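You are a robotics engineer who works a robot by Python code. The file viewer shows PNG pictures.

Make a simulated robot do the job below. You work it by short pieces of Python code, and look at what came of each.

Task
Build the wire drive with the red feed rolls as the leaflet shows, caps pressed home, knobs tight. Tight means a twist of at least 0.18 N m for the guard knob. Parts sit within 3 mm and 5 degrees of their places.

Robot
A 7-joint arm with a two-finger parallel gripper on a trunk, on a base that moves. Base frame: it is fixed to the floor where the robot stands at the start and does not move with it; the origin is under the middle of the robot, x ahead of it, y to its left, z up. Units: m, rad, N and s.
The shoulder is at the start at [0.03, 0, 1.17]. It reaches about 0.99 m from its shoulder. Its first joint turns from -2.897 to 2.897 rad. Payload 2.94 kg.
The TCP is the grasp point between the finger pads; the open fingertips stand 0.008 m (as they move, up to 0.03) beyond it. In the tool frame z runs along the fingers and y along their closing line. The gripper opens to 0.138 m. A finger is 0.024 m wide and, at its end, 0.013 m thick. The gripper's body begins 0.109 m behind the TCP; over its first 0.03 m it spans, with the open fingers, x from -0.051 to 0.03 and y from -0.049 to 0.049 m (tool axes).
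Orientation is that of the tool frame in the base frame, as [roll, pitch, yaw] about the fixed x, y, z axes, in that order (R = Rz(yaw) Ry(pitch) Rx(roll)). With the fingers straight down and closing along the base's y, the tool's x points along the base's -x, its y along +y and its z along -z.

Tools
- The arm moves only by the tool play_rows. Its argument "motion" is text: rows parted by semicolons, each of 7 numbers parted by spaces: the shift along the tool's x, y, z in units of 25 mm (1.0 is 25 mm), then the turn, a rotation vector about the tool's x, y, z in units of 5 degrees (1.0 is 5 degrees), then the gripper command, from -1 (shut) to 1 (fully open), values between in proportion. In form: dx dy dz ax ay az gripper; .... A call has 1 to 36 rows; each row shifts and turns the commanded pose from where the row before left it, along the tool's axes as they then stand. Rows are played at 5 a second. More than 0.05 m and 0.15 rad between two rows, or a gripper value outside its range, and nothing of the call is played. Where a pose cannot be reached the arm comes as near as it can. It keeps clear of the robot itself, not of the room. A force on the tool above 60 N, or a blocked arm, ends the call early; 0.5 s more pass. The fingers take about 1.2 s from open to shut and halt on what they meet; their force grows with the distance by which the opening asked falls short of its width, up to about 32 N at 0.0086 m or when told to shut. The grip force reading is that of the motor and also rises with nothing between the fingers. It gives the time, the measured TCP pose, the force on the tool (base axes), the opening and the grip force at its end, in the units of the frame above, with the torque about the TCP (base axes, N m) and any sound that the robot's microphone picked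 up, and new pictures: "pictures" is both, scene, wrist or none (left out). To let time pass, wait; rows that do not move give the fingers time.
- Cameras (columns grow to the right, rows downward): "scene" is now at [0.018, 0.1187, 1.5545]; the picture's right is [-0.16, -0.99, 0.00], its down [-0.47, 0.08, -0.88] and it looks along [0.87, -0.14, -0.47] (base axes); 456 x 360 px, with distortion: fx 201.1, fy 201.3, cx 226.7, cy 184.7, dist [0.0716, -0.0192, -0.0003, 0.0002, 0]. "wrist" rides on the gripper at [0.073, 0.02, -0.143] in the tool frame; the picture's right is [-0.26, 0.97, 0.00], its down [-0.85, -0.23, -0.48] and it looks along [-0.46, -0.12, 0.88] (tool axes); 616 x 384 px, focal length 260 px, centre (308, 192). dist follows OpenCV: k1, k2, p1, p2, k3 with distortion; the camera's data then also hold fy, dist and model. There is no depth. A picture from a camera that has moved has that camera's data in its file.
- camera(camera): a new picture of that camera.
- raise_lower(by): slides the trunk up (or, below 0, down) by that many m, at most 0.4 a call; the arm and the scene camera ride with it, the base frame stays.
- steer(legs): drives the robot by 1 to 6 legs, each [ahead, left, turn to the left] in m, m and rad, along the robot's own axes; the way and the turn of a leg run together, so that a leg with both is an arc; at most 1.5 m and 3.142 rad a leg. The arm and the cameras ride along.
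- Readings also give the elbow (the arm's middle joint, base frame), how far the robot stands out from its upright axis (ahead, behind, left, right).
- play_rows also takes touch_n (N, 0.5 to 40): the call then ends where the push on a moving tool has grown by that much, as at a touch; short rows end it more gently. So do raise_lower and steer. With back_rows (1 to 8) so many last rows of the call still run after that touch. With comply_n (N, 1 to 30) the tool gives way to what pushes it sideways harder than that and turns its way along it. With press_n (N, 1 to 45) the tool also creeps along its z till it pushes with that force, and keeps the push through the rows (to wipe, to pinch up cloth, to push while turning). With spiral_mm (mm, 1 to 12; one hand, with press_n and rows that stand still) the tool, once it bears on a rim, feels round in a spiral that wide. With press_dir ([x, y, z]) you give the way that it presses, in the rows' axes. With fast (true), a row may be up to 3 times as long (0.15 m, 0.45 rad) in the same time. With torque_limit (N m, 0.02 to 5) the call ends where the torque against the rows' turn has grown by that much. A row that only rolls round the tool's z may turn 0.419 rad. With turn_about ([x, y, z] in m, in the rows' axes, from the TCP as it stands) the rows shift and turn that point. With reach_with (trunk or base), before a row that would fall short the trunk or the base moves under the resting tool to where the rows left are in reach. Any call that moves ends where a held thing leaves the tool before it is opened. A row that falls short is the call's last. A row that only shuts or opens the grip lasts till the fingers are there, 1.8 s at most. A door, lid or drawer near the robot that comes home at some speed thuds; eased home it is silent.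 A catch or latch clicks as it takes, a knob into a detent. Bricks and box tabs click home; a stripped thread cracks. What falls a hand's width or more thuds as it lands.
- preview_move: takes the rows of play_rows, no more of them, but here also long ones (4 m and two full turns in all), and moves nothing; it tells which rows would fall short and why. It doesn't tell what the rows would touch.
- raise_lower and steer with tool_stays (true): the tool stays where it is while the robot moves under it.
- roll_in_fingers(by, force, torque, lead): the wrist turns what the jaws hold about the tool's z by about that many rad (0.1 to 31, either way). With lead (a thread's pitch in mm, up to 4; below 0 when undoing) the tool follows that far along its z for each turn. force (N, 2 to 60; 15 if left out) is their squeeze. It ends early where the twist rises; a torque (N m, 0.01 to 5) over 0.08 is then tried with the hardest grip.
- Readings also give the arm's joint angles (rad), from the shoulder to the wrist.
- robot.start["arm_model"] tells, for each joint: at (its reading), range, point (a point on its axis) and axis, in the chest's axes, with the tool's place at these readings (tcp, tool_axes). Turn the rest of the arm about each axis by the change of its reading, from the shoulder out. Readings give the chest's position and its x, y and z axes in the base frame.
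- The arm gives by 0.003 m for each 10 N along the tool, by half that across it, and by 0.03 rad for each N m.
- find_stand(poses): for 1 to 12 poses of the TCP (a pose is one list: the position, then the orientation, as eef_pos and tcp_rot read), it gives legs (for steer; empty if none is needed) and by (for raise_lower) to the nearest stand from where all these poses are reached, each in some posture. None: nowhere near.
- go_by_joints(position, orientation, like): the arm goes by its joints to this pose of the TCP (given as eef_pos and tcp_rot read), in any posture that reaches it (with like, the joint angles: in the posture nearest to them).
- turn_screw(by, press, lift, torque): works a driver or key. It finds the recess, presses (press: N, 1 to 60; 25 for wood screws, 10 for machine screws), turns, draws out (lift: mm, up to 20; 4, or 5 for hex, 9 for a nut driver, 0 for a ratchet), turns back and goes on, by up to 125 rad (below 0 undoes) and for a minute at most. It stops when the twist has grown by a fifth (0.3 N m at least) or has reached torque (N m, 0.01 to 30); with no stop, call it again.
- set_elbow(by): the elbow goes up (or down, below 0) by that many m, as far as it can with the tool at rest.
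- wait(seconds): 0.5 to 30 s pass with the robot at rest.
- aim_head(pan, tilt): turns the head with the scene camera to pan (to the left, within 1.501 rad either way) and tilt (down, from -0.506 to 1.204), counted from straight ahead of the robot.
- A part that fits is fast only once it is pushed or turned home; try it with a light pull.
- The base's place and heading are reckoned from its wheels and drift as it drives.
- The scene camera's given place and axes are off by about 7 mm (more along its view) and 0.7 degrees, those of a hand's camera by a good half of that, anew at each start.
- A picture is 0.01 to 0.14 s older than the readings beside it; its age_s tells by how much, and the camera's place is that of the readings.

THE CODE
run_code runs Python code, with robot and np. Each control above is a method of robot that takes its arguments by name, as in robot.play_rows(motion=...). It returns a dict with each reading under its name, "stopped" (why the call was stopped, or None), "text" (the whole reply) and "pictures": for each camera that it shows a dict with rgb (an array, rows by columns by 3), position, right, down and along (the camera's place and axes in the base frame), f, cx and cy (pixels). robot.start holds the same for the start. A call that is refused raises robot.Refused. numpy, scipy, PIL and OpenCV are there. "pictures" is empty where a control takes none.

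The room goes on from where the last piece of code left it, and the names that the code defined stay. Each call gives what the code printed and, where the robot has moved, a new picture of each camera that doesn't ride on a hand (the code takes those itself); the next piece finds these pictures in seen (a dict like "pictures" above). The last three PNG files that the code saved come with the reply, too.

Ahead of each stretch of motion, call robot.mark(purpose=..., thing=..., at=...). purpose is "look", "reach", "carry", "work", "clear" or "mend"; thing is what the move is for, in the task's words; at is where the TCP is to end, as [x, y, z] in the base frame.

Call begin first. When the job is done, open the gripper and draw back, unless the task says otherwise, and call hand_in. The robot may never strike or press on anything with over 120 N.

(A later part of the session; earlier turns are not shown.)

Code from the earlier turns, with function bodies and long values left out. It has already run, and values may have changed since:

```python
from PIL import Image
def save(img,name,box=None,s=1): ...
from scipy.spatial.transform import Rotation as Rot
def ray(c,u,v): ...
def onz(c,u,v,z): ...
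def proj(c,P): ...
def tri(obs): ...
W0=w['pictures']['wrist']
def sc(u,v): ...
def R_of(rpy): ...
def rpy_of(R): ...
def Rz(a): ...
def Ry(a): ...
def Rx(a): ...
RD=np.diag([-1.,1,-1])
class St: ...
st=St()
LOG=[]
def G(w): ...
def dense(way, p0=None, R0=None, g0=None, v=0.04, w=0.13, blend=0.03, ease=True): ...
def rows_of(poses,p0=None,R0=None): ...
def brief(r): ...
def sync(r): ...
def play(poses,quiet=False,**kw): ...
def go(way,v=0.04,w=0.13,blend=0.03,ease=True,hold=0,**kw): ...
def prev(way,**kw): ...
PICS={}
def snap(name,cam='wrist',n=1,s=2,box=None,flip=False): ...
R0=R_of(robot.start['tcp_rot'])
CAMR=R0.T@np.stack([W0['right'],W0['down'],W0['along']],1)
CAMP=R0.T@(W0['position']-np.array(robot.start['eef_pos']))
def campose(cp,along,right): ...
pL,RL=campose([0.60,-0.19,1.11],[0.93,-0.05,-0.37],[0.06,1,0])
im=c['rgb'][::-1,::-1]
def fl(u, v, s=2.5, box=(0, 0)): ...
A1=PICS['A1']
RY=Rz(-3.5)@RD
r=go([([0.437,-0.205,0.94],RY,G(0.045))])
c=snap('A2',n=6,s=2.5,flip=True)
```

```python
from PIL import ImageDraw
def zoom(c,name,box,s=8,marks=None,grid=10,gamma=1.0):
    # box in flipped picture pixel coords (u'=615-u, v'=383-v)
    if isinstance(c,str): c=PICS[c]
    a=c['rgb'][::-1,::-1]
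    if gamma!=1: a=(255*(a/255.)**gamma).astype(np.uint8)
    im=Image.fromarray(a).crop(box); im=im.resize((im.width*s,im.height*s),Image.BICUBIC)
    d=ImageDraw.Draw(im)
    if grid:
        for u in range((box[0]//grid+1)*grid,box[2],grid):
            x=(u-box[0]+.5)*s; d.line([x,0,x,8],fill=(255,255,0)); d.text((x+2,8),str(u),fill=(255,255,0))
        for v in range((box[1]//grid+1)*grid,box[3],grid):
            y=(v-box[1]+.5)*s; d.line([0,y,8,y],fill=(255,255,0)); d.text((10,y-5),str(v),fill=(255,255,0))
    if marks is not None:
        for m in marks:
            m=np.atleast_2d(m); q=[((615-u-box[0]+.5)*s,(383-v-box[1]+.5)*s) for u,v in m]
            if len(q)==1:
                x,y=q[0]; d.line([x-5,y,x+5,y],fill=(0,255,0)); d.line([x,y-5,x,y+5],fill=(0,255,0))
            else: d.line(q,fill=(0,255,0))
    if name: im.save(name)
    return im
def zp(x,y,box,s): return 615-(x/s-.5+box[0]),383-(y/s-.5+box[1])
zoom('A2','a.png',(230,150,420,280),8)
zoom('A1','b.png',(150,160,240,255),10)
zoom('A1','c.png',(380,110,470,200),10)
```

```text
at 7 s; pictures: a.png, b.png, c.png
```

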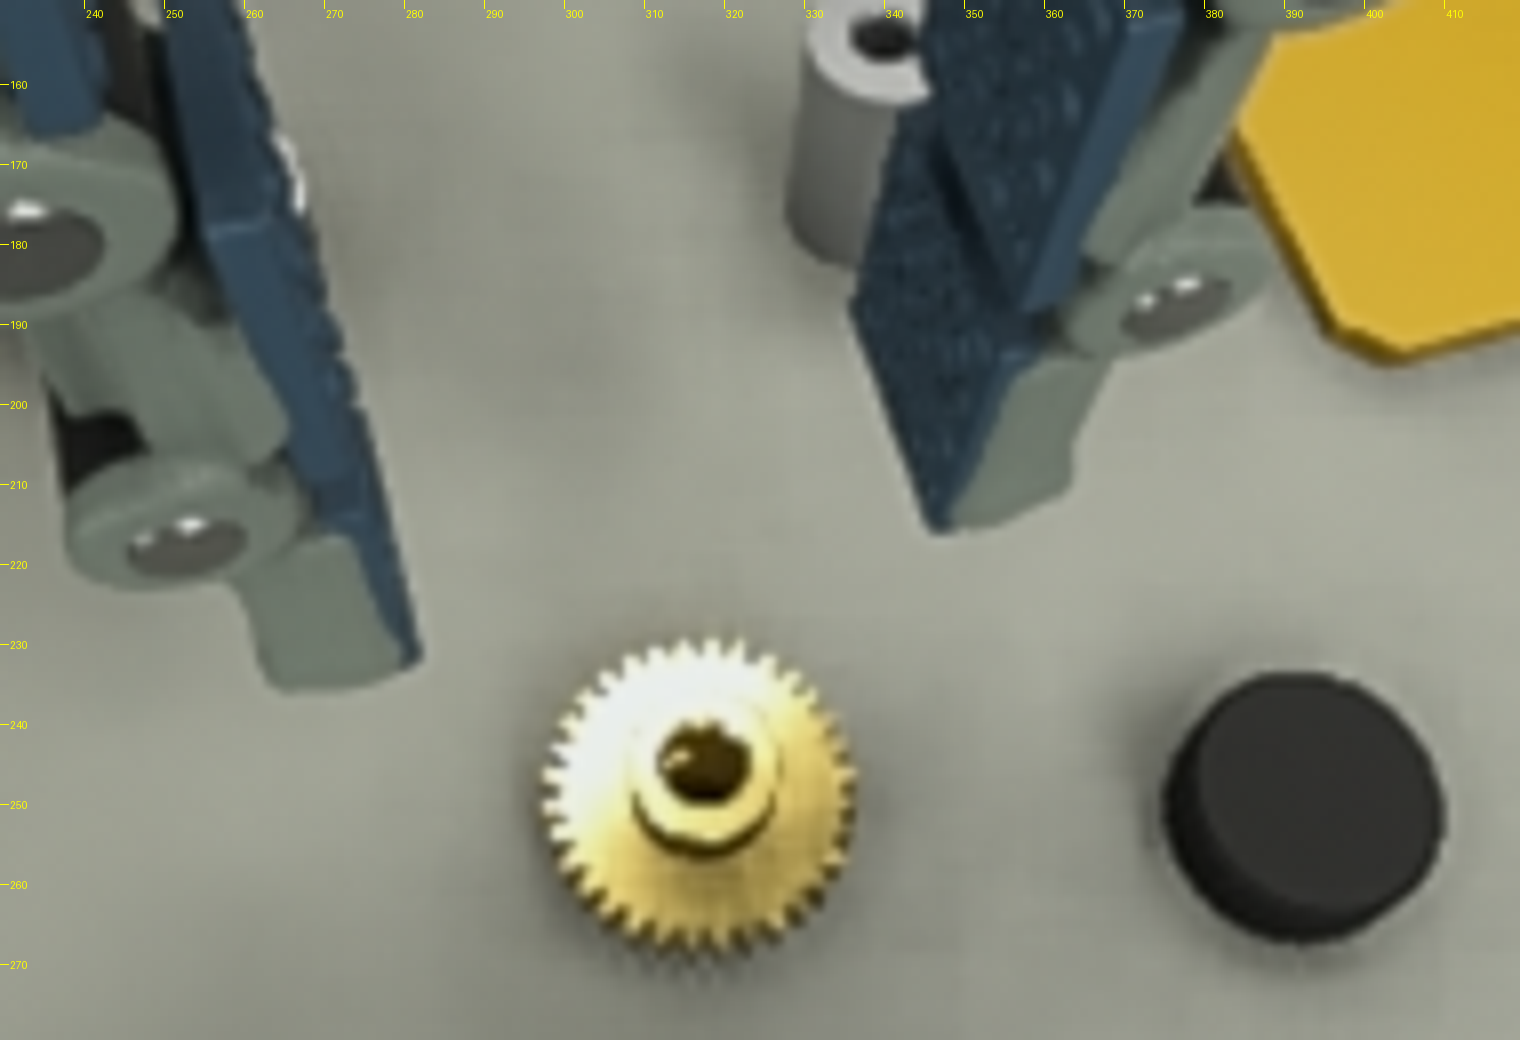

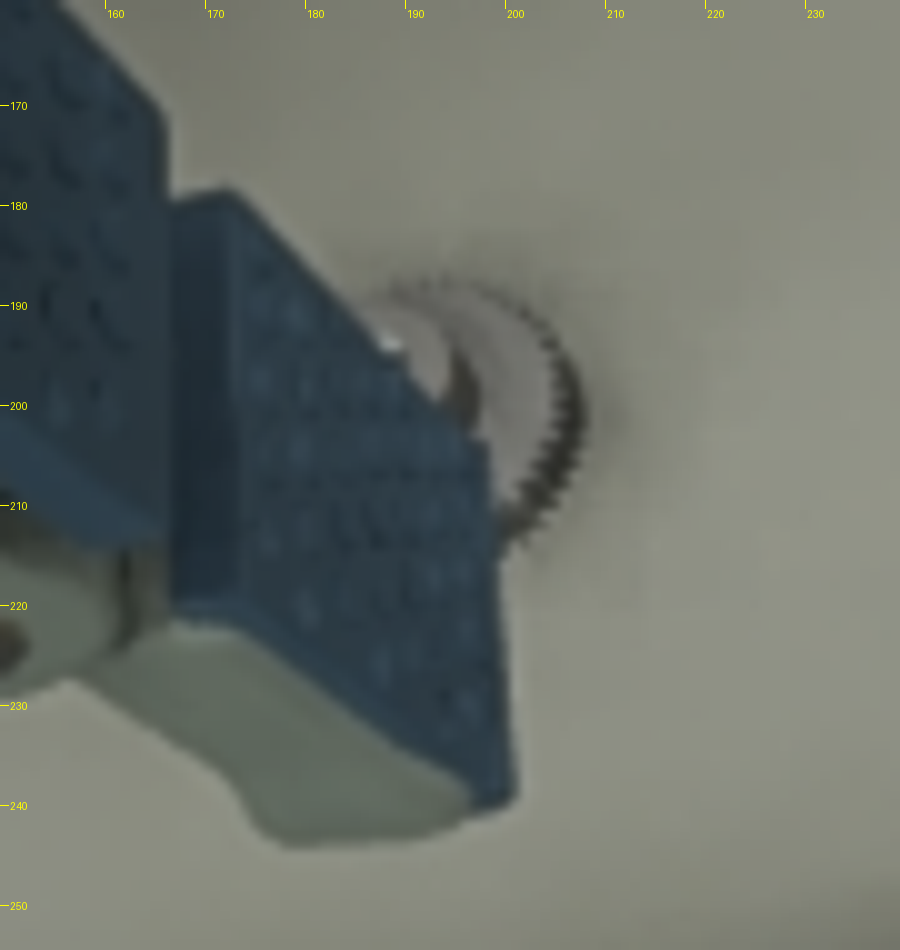

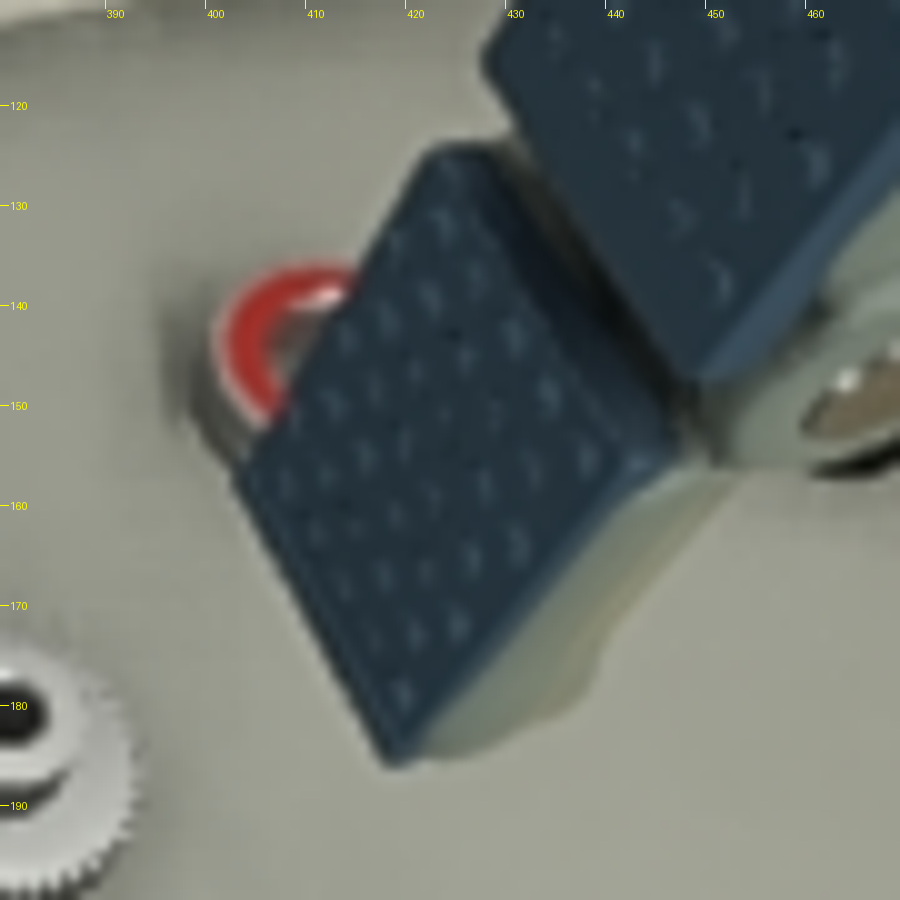

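```python
from scipy.optimize import least_squares
PICS['W0']=dict(W0,tcp=np.array(robot.start['eef_pos']),R=R0)
for k in ('W0','L1','A1','A2'):
    c=PICS[k]; print(k,c['R'].T@(c['position']-c['tcp']),np.degrees(Rot.from_matrix(CAMR.T@c['R'].T@np.stack([c['right'],c['down'],c['along']],1)).as_rotvec()))
def F(u,v): return 615-u,383-v
def toolcam(x):
    R=CAMR@Rot.from_rotvec(x[3:6]).as_matrix()
    return dict(position=CAMP+x[:3],right=R[:,0],down=R[:,1],along=R[:,2],f=260.,cx=307.5,cy=191.5)
fo=[(0.1381,1,1,(201.3,239.7)),(0.1381,1,-1,(198,203.7)),(0.1381,-1,1,(418,186.7)),(0.1381,-1,-1,(402.6,157.6)),(0.0449,1,1,(282.4,231.8)),(0.0449,-1,1,(345.7,216.3)),(0.0449,-1,-1,(335.4,187.8))]
def res(x):
    c=toolcam(x); o=[]
    for g,sy,sx,uv in fo:
        o+=list((proj(c,[sx*x[8],sy*(g/2+x[9]),x[6] if g>.1 else x[7]])[0]-F(*uv))/0.4)
    return np.array(o+list(x[:3]/0.004)+list(x[3:6]/0.007)+[(x[6]-.008)/.001,(x[8]-.012)/.001,x[9]/.001])
s=least_squares(res,[0]*6+[.008,.025,.012,0]);print(s.x,s.fun)
zoom('A1','a.png',(240,230,530,384),5)
zoom('A2','b.png',(0,130,300,330),5)
```

```text
W0 [ 0.0739  0.0205 -0.1434] [-0. -0.  0.]
L1 [ 0.0721  0.0185 -0.1422] [-0.0803 -0.0099  0.1412]
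A1 [ 0.0712  0.0178 -0.1438] [ 0.055  -0.0534  0.1022]
A2 [ 0.0733  0.0194 -0.1434] [-0.1059 -0.0176  0.134 ]
[-0.0008  0.0016  0.0043  0.0018 -0.0012 -0.0059  0.0077  0.0288  0.0119  0.0001] [ 0.5784  0.4475 -0.9331 -0.492  -0.2143  0.2583  0.1347 -0.0839  0.1523 -0.808   0.0055  0.0468  0.3325  0.6119 -0.1943  0.412   1.0838  0.2642 -0.1686
 -0.841  -0.2709 -0.129   0.1478]
at 7 s; pictures: a.png, b.png
```

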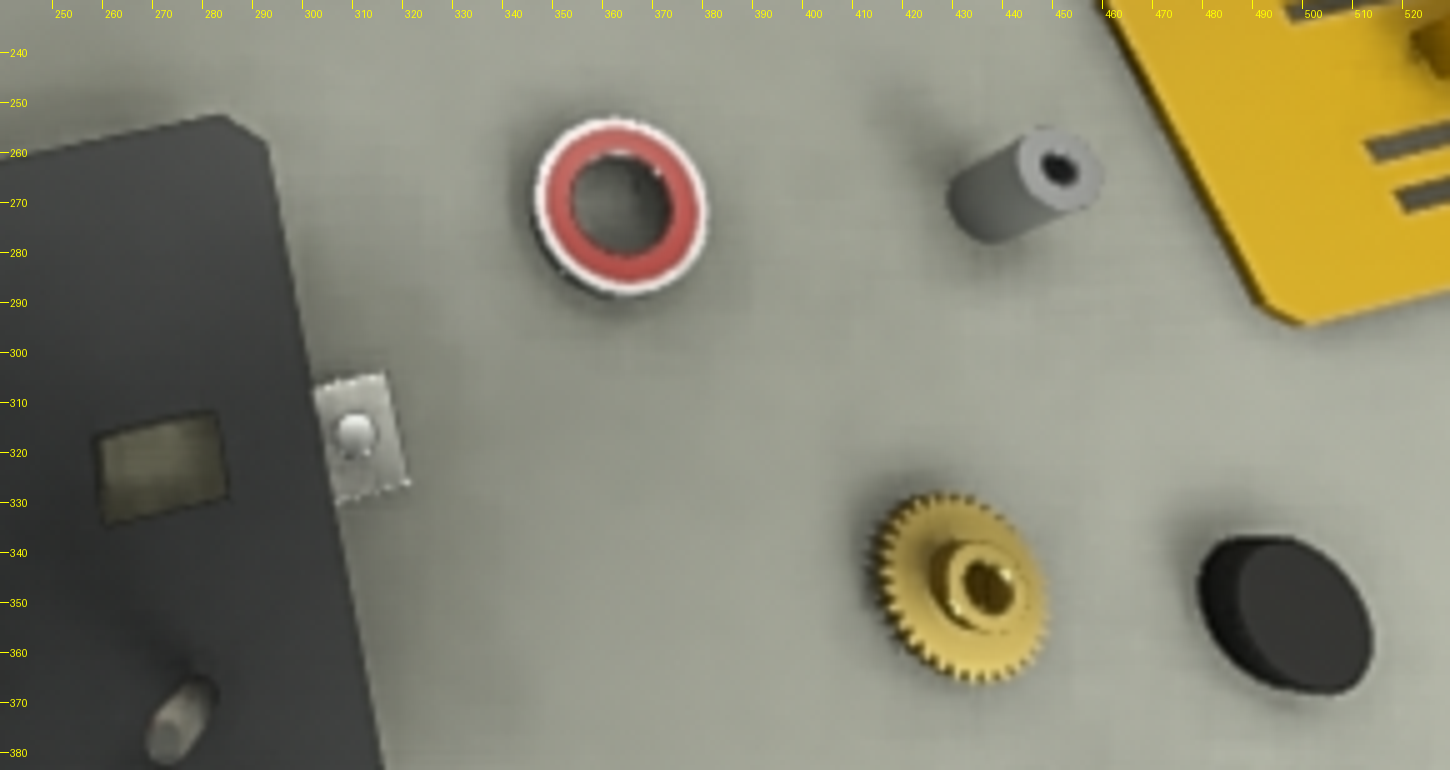

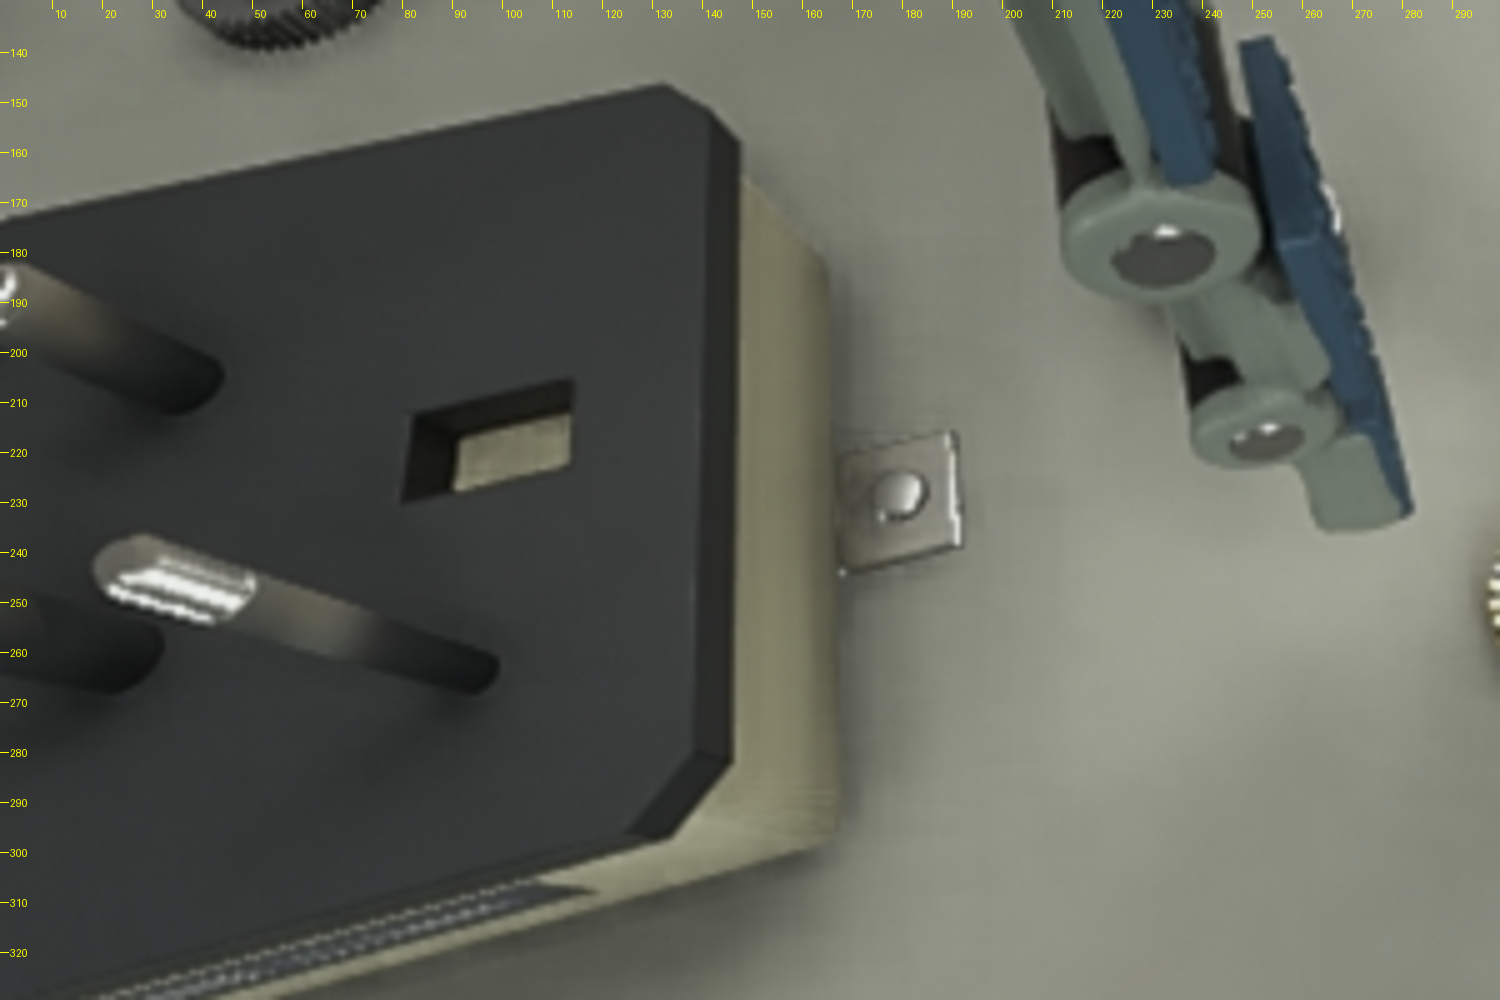

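```python
CMD={'W0':(np.array(robot.start['eef_pos']),R0),'L1':(pL,RL),'A1':(np.array([0.54,-0.11,1.03]),RD),'A2':(np.array([0.437,-0.205,0.94]),RY)}
def Cm(c): return np.stack([c['right'],c['down'],c['along']],1)
CR=np.mean([PICS[k]['R'].T@Cm(PICS[k]) for k in CMD],0);U,_,V=np.linalg.svd(CR);CR=U@V
CP=np.array([0.073,0.02,-0.143])
print(CR)
for k in CMD:
    c=PICS[k]; Rt=Cm(c)@CR.T; pt=c['position']-Rt@CP
    print(k,'cam-derived - cmd',(pt-CMD[k][0])*1000,np.degrees(Rot.from_matrix(Rt@CMD[k][1].T).as_rotvec()),' read-cmd',(c['tcp']-CMD[k][0])*1000,np.degrees(Rot.from_matrix(c['R']@CMD[k][1].T).as_rotvec()))
am=robot.start['arm_model']
def fk(r):
    T=np.eye(4)
    for q,q0,pt,ax in zip(r['joint angles'],am['at'],am['point'],am['axis']):
        R=Rot.from_rotvec(np.array(ax)/np.linalg.norm(ax)*(q-q0)).as_matrix();M=np.eye(4);M[:3,:3]=R;M[:3,3]=pt-R@pt;T=T@M
    C=np.array(r['chest axes']).T
    return C@(T[:3,:3]@am['tcp']+T[:3,3])+r['chest position'],C@T[:3,:3]@np.array(am['tool_axes']).T
for k,r in zip(CMD,[robot.start]+LOG):
    p_,R_=fk(r); print(k,(p_-CMD[k][0])*1000,np.degrees(Rot.from_matrix(R_@CMD[k][1].T).as_rotvec()))
print(repr(PICS['A2']['position']),PICS['A2']['position'][0])
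zoom('A1','a.png',(160,60,620,280),3)
zoom('A2','b.png',(0,30,600,200),3)
```

```text
[[-0.2639 -0.8483 -0.4591]
 [ 0.9646 -0.2319 -0.1259]
 [ 0.0004 -0.4761  0.8794]]
W0 cam-derived - cmd [-1.0099  0.5836  0.3143] [-0.0176  0.0388  0.0926]  read-cmd [0. 0. 0.] [0. 0. 0.]
L1 cam-derived - cmd [1.6953 0.5799 1.581 ] [-0.1986  0.1746  0.03  ]  read-cmd [0.2634 1.8749 1.2658] [-0.2433  0.2246  0.0378]
A1 cam-derived - cmd [ 0.7533 -0.2086 -0.0201] [ 0.0333 -0.3096  0.2405]  read-cmd [-0.8  2.  -0.7] [ 0.0349 -0.401   0.2633]
A2 cam-derived - cmd [-0.744  -1.324   1.0143] [ 0.0339 -0.0208  0.1666]  read-cmd [-0.6 -0.7  0.5] [0.0373 0.0552 0.2002]
W0 [-0.4811  1.0912  1.3884] [ 0.0289  0.0505 -0.0246]
L1 [0.7439 2.1529 1.0849] [-0.1683  0.1963  0.075 ]
A1 [-0.1774  1.4591  1.1657] [-0.0805 -0.3543  0.1783]
A2 [-1.1963 -0.8421  1.4536] [-0.0434  0.0992  0.1001]
array([ 0.3645, -0.1822,  1.084 ]) 0.3645
at 7 s; pictures: a.png, b.png
```

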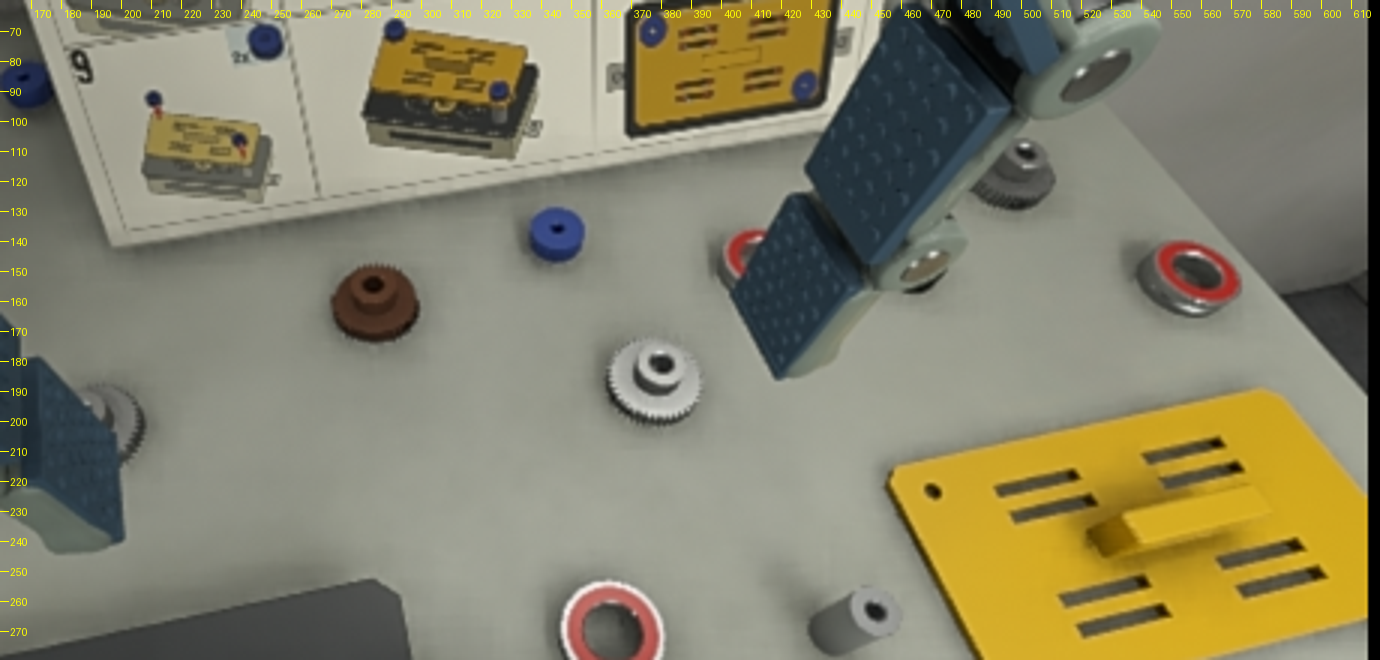

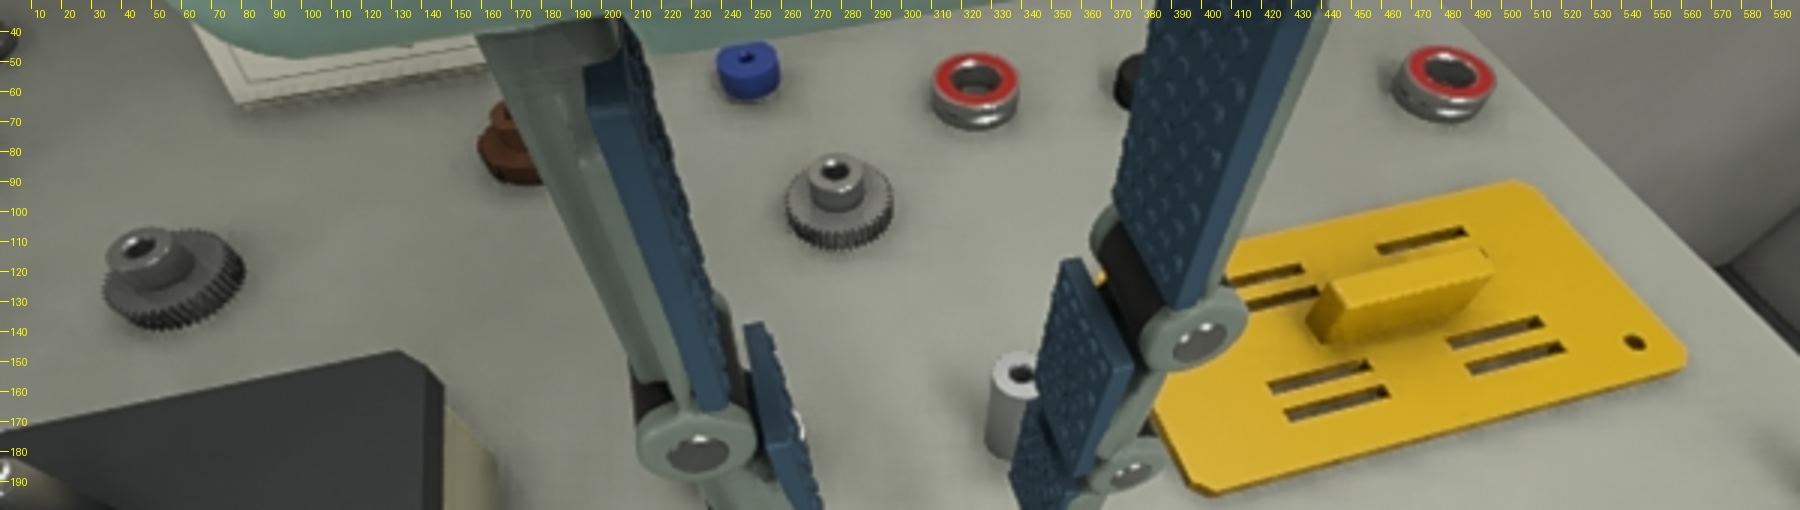

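```python
def est(c,r):
    Rt=Cm(c)@CR.T; pt=c['position']-Rt@CP
    pf,Rf=fk(r); pf=pf-np.array([0,0.0005,0.0009])
    p=(pt+np.array(r['eef_pos'])+pf)/3
    R=Rot.from_matrix([Rt,R_of(r['tcp_rot']),Rf]).mean().as_matrix()
    return p,R
for k,r in zip(CMD,[robot.start]+LOG):
    PICS[k]['p'],PICS[k]['Rt']=est(PICS[k],r); PICS[k]['cmd']=CMD[k]
_snap=snap
def snap(name,n=5,s=2.5,**kw):
    c=_snap(name,n=n,s=s,flip=True,**kw); c['p'],c['Rt']=est(c,st.r); c['cmd']=(st.p.copy(),st.R.copy()); c['gap']=st.r['finger_gap']
    print(name,'est',c['p'],'est-cmd mm',(c['p']-st.p)*1000,'rot',np.degrees(Rot.from_matrix(c['Rt']@st.R.T).as_rotvec()))
    return c
MX=np.zeros(6); DV={}
def cam(k,mx=None,dv=None):
    mx=MX if mx is None else mx
    t=toolcam(mx)
    if k=='tool': return t
    c=PICS[k]; dv=DV.get(k,np.zeros(6)) if dv is None else dv
    R=Rot.from_rotvec(dv[3:]).as_matrix()@c['Rt']; p=c['p']+dv[:3]
    return dict(t,position=p+R@t['position'],right=R@t['right'],down=R@t['down'],along=R@t['along'])
def pose(k):
    c=PICS[k]; dv=DV.get(k,np.zeros(6)); return c['p']+dv[:3],Rot.from_rotvec(dv[3:]).as_matrix()@c['Rt']
OBS={'A1':dict(pin=(437.3,347.1),sp1=(451.3,263.3),cap1=(500.5,352.5),sRBL=(257.9,316.7),sRBR=(283.1,311.3),sRFR=(285.5,328.9),sRFL=(260.3,334.7),brB=(316.5,303.9),brF=(321.7,326.7),cBRa=(283.9,252.3),cBRb=(293.1,258.3),red1=(363.9,270.5),gear2=(379.8,180.8),knob1=(345.2,135.8),red2=(558.2,150.5),leafBL=(196.5,141.8),gs1=(520.2,272.2),gs2=(549.8,264.8),gh1=(470.5,223.2),gear3=(501,110.5)),
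'A2':dict(pin=(317.6,245.0),sp1=(340,154.25),cap1=(394.3,248.3),sRBL=(82.3,212.3),sRBR=(114.5,204.9),sRFR=(113.7,222.1),sRFL=(79.5,230.3),brB=(190.9,215.3),brF=(192.3,238.9),cBRa=(132.3,146.1),cBRb=(141.7,151.5),gear2=(278.2,86.5),knob1=(248.2,48.8),red2=(482.8,53.5),leafBL=(78.8,64.5),gs1=(429.2,170.2),gs2=(463.2,161.5),gh2=(544.5,143.8),red3=(324.8,55.8),gear1=(46,112.3))}
OBS['W0']={k:F(u/2-.5,v/2-.5) for k,(u,v) in dict(gh1=(665,532),gh2=(507,508),red1=(805,491),red2=(530,603),red3=(703,607),pin=(758,437),sp1=(724,510)).items()}
PT={}
def ba(views=None,verbose=True):
    global MX
    views=views or list(OBS)
    names=sorted({n for v in views for n in OBS[v] if sum(n in OBS[u] for u in views)>1})
    P0=np.array([tri([(cam(v),*F(*OBS[v][n])) for v in views if n in OBS[v]])[0] for n in names])
    idx={v:[names.index(n) for n in OBS[v] if n in names] for v in views}
    uv={v:np.array([F(*OBS[v][n]) for n in OBS[v] if n in names]) for v in views}
    nv=len(views)
    def rs(x):
        o=list(res(x[:10])); D=x[10:10+6*nv].reshape(nv,6); P=x[10+6*nv:].reshape(-1,3)
        for v,d in zip(views,D):
            if idx[v]: o+=list((proj(cam(v,x[:6],d),P[idx[v]])-uv[v]).ravel()/(0.35 if v!='W0' else .6))
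            o+=list(d[:3]/0.0005)+list(d[3:]/0.0012)
        return np.array(o)
    s=least_squares(rs,np.concatenate([MX,[.008,.0288,.012,0],np.zeros(6*nv),P0.ravel()]),loss='soft_l1',x_scale=0.001)
    MX=s.x[:6].copy()
    for v,d in zip(views,s.x[10:10+6*nv].reshape(nv,6)): DV[v]=d
    for n,P in zip(names,s.x[10+6*nv:].reshape(-1,3)):
        PT[n]=P
        if verbose: print(n,P,[round(float(np.linalg.norm(proj(cam(v),P)[0]-F(*OBS[v][n]))),1) for v in views if n in OBS[v]])
    print('mount',s.x[:10],'rms',np.sqrt(np.mean(s.fun**2)))
    if verbose: print({v:np.round(DV[v]*1000,1) for v in views})
ba()
```

```text
brB [ 0.4929 -0.1057  0.8481] [0.5, 0.4]
brF [ 0.469  -0.1045  0.848 ] [0.0, 0.0]
cBRa [ 0.5439 -0.0829  0.9017] [0.0, 0.0]
cBRb [ 0.5353 -0.0905  0.902 ] [0.2, 0.1]
cap1 [ 0.4006 -0.2712  0.8608] [0.1, 0.1]
gear2 [ 0.6162 -0.2283  0.8691] [0.2, 0.1]
gh1 [ 0.5337 -0.3236  0.8547] [0.1, 0.4]
gh2 [ 0.4542 -0.4837  0.8554] [0.0, 0.3]
gs1 [ 0.4637 -0.346   0.8548] [0.0, 0.0]
gs2 [ 0.4621 -0.3859  0.8548] [0.0, 0.0]
knob1 [ 0.7072 -0.211   0.8634] [0.1, 0.1]
leafBL [0.7646 0.0123 0.8506] [0.0, 0.0]
pin [ 0.422  -0.209   0.8678] [0.2, 0.1, 0.8]
red1 [ 0.512  -0.1677  0.8587] [0.1, 0.4]
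red2 [ 0.6015 -0.5076  0.8621] [0.2, 0.2, 0.5]
red3 [ 0.6645 -0.3052  0.8609] [0.1, 0.5]
sRBL [ 0.4913 -0.0467  0.901 ] [0.0, 0.0]
sRBR [ 0.4894 -0.0701  0.9023] [0.3, 0.2]
sRFL [ 0.4762 -0.0464  0.9018] [0.1, 0.0]
sRFR [ 0.475  -0.0694  0.9019] [0.2, 0.1]
sp1 [ 0.491  -0.2546  0.8855] [0.1, 0.1, 0.5]
mount [ 0.0002  0.002   0.0051 -0.0055 -0.0015 -0.004   0.0078  0.0286  0.0119  0.0001] rms 0.43222099513112516
{'A1': array([-0.3,  0.4,  0.2, -0.3, -0.2, -0.3]), 'A2': array([ 0. , -0.4, -0.4,  0.5,  0.9, -0.2]), 'W0': array([ 0.2,  0. ,  0.1,  0. , -0.9,  0.1])}
at 7 s; pictures: none, as the robot has not moved
```

```python
def circ(P,r,n=48):
    a=np.linspace(0,2*np.pi,n+1); return np.array(P)+r*np.stack([np.cos(a),np.sin(a),0*a],1)
def around(k,P,half=30):
    u,v=F(*proj(cam(k),P)[0]); return (int(u-half),int(v-half),int(u+half),int(v+half))
def show(items,name='a.png',s=8,half=30,gamma=1.0):
    ims=[]
    for k,P,curves in items:
        ims.append(zoom(k,None,around(k,P,half),s,marks=[proj(cam(k),c) for c in curves],gamma=gamma))
    W=sum(i.width for i in ims); o=Image.new('RGB',(W,ims[0].height)); x=0
    for i in ims: o.paste(i,(x,0)); x+=i.width
    o.save(name)
print(tri([(cam('A1'),*F(432.3,347)),(cam('A2'),*F(316.8,248.7))]))
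P=PT['pin']
cv=[circ(P,0.008),circ(P-[0,0,.011],.017),circ(P-[0,0,.021],.017)]
show([('A1',P,cv),('A2',P,cv)],s=12)
P=PT['gear2']
cv=[circ(P,0.010),circ(P-[0,0,.012],.021),circ(P-[0,0,.022],.021)]
show([('A1',P,cv),('A2',P,cv)],'b.png',s=12)
```

```text
(array([ 0.422 , -0.2087,  0.857 ]), [2.251035577079917e-05, 2.2510355770893925e-05])
at 7 s; pictures: a.png, b.png
```

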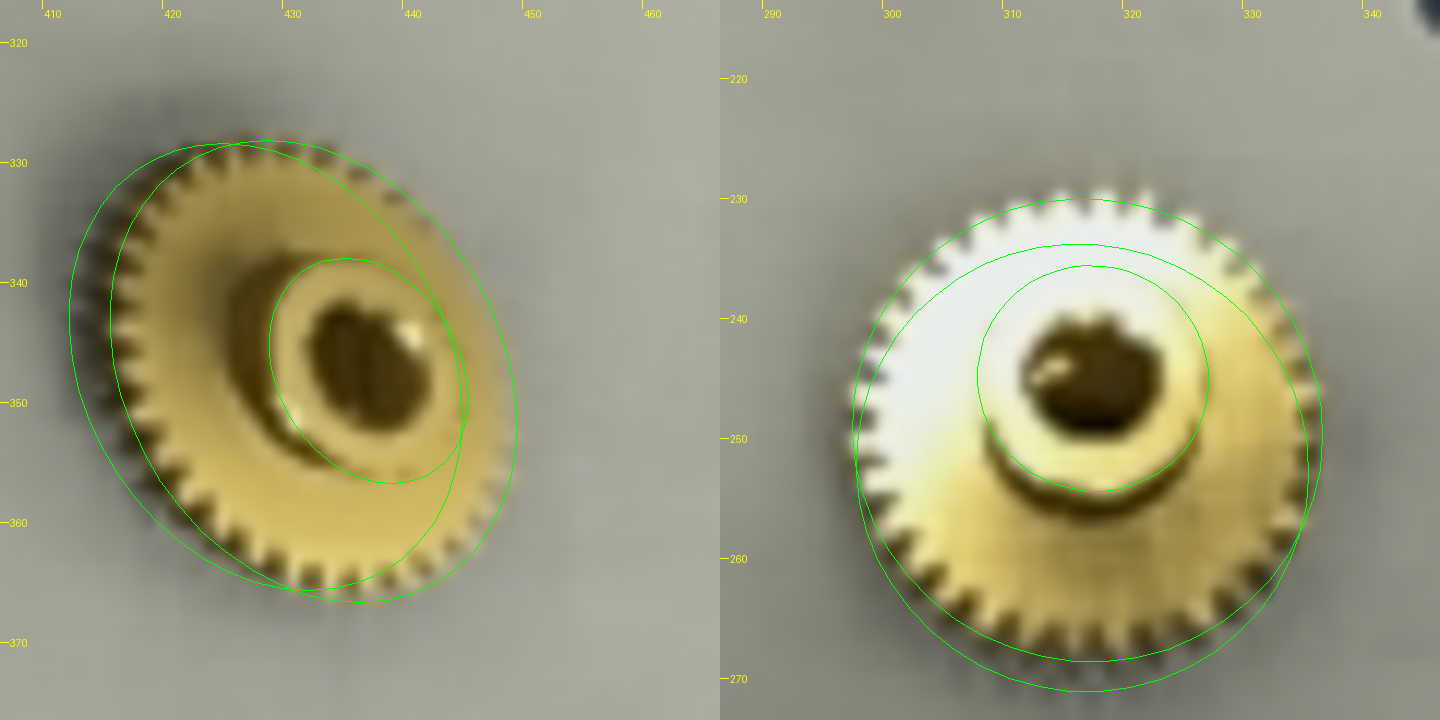

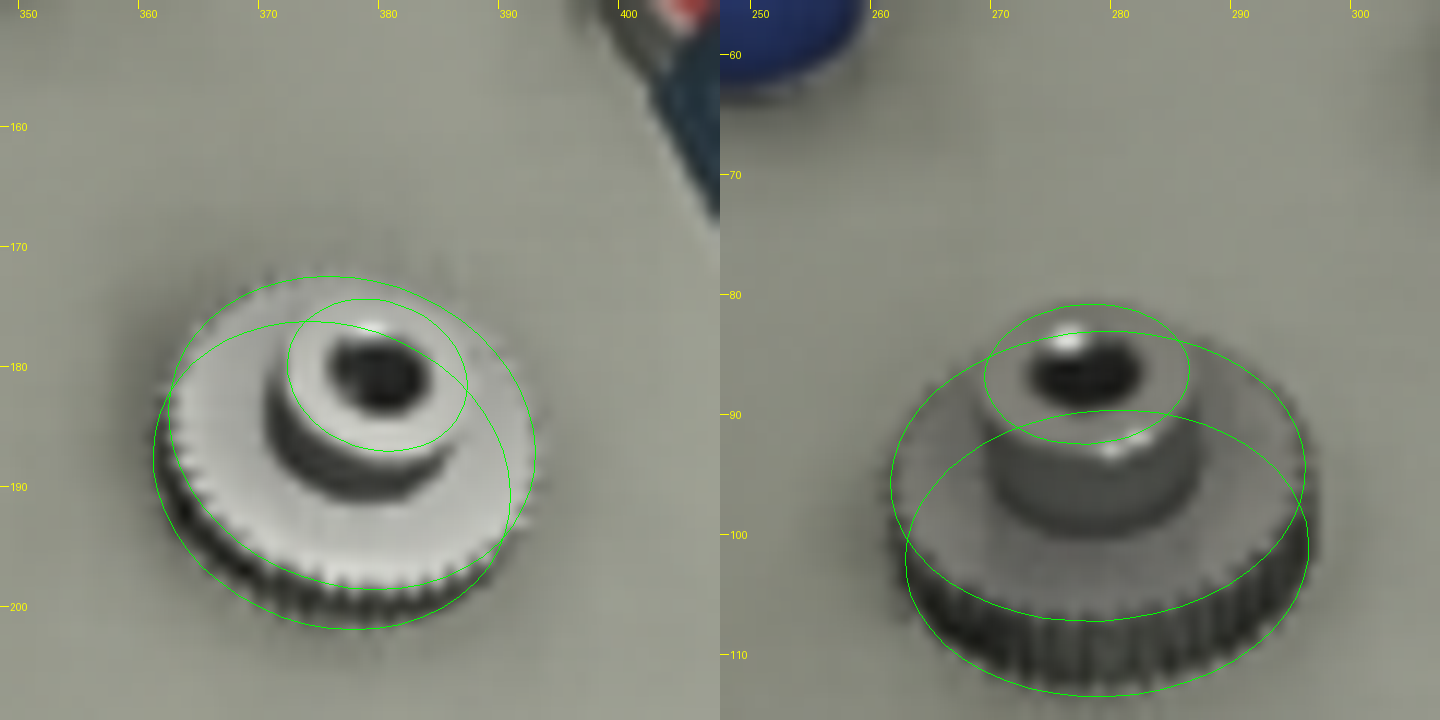

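```python
def tipz(g): return 0.030-((g-0.011)/2)**2/(2*0.103)
r=go([([0.4222,-0.2087,0.915],RY,G(0.03)),([0.4222,-0.2087,0.8885],RY,G(0.03))],v=0.018,blend=0.01)
c=snap('A3',s=0)
zoom('A3','a.png',(230,130,400,280),8,marks=[proj(cam('A3'),x) for x in (circ(PT['pin'],.008),circ(PT['pin']-[0,0,.011],.017))])
save(c['rgb'][::-1,::-1],'b.png',None,2.5)
```

```text
t=8.6 pos [ 0.4221 -0.2082  0.8889] rpy [-180.    -0.2  176.7] F [-1.3, -0.5, 0.2] T [-0.02, -0.04, 0.0] gap 0.0302 gf 0.0 | stop: None
   >> joints allow a turn about the tool's z of: [4.363, -3.491]
A3 est [ 0.4221 -0.2087  0.8893] est-cmd mm [-0.0758 -0.0204  0.7953] rot [-0.0161  0.1743  0.1972]
at 9 s; pictures: scene, a.png, b.png
```

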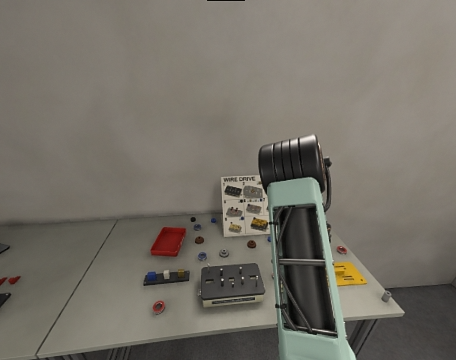

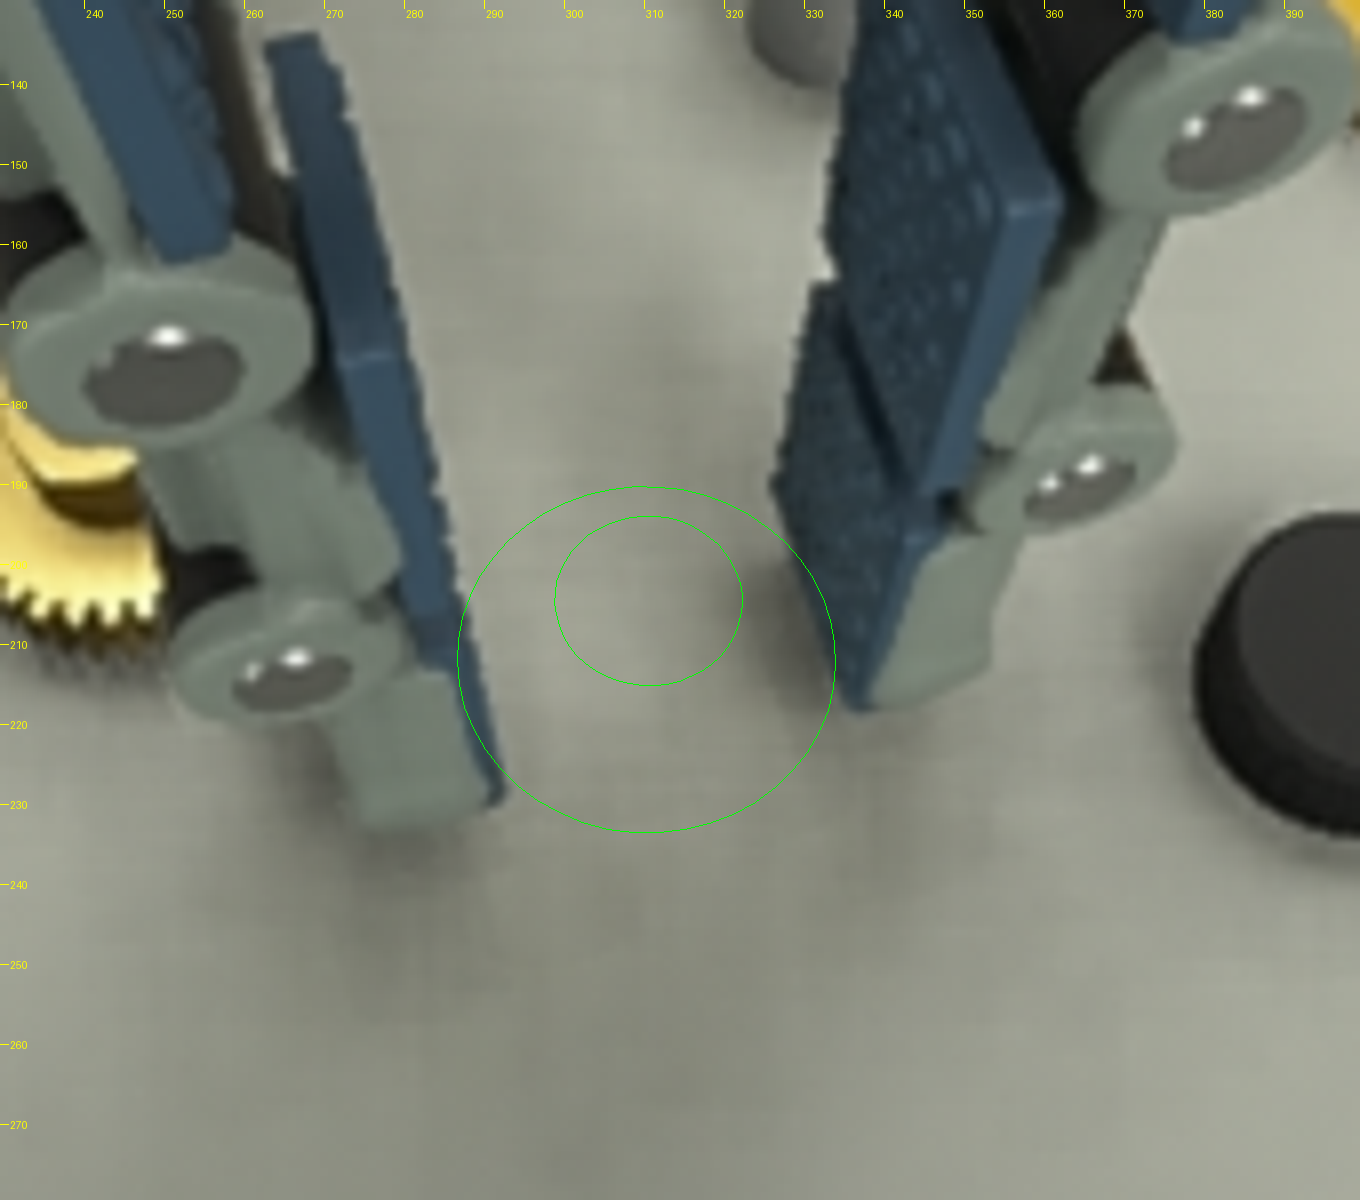

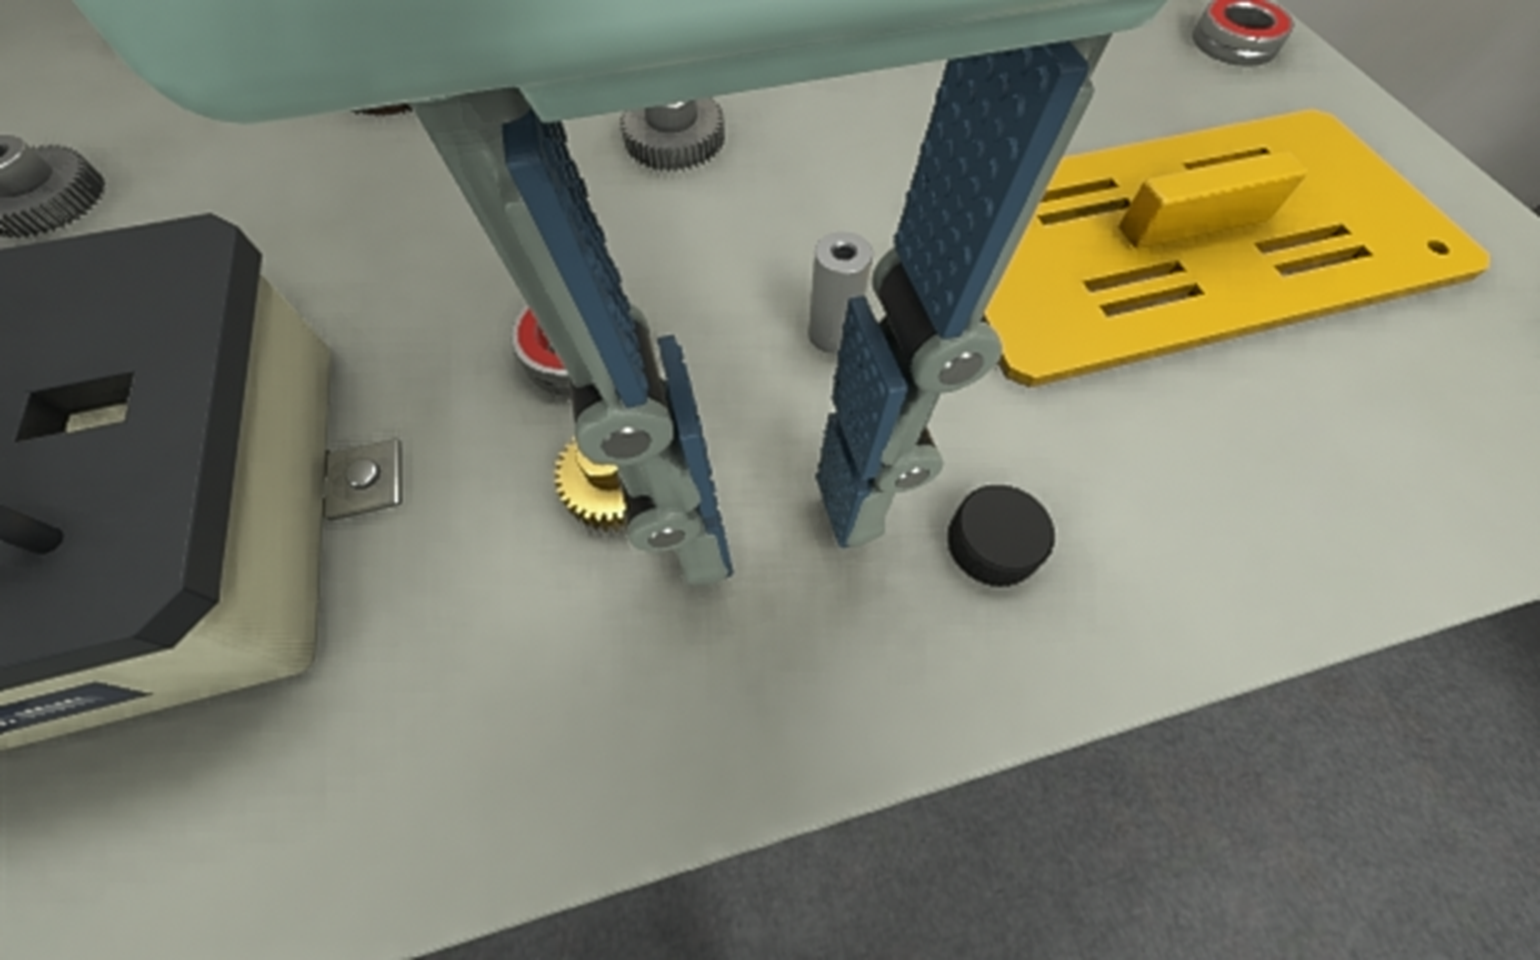

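```python
print(r['text'])
c=snap('A3',n=8,s=0)
zoom('A3','a.png',(110,100,290,240),8)
zoom('A3','b.png',(0,60,150,300),5)
zoom('A3','c.png',(310,0,616,250),5)
```

```text
time: 8.6
eef_pos: [0.4221, -0.2082, 0.8889]
tcp_rot: [-3.141, -0.003, 3.084]
force: [-1.3, -0.5, 0.2]
wrist_torque: [-0.02, -0.04, 0.0]
finger_gap: 0.0302
grasp_force: 0.0
joint angles: [0.044, 0.689, -0.545, 1.988, 0.592, 0.628, -0.922]
elbow: [0.2833, -0.0276, 1.4297]
joints allow a turn about the tool's z of: [4.363, -3.491]
trunk travel left (down, up): [-0.39, 0.064]
robot x, y, heading: [0.0014, 0.0022, 0.002]
stands out: [0.475, 0.283, 0.283, 0.283]
chest position: [-0.0009, -0.0001, 1.1696]
chest axes: [[1.0, 0.0, 0.0001], [0.0, 1.0, 0.0], [-0.0001, 0.0, 1.0]]
head pan, tilt: [-0.166, 0.494]
A3 est [ 0.4221 -0.2087  0.8893] est-cmd mm [-0.0758 -0.0204  0.7953] rot [-0.0161  0.1743  0.1972]
at 9 s; pictures: a.png, b.png, c.png
```

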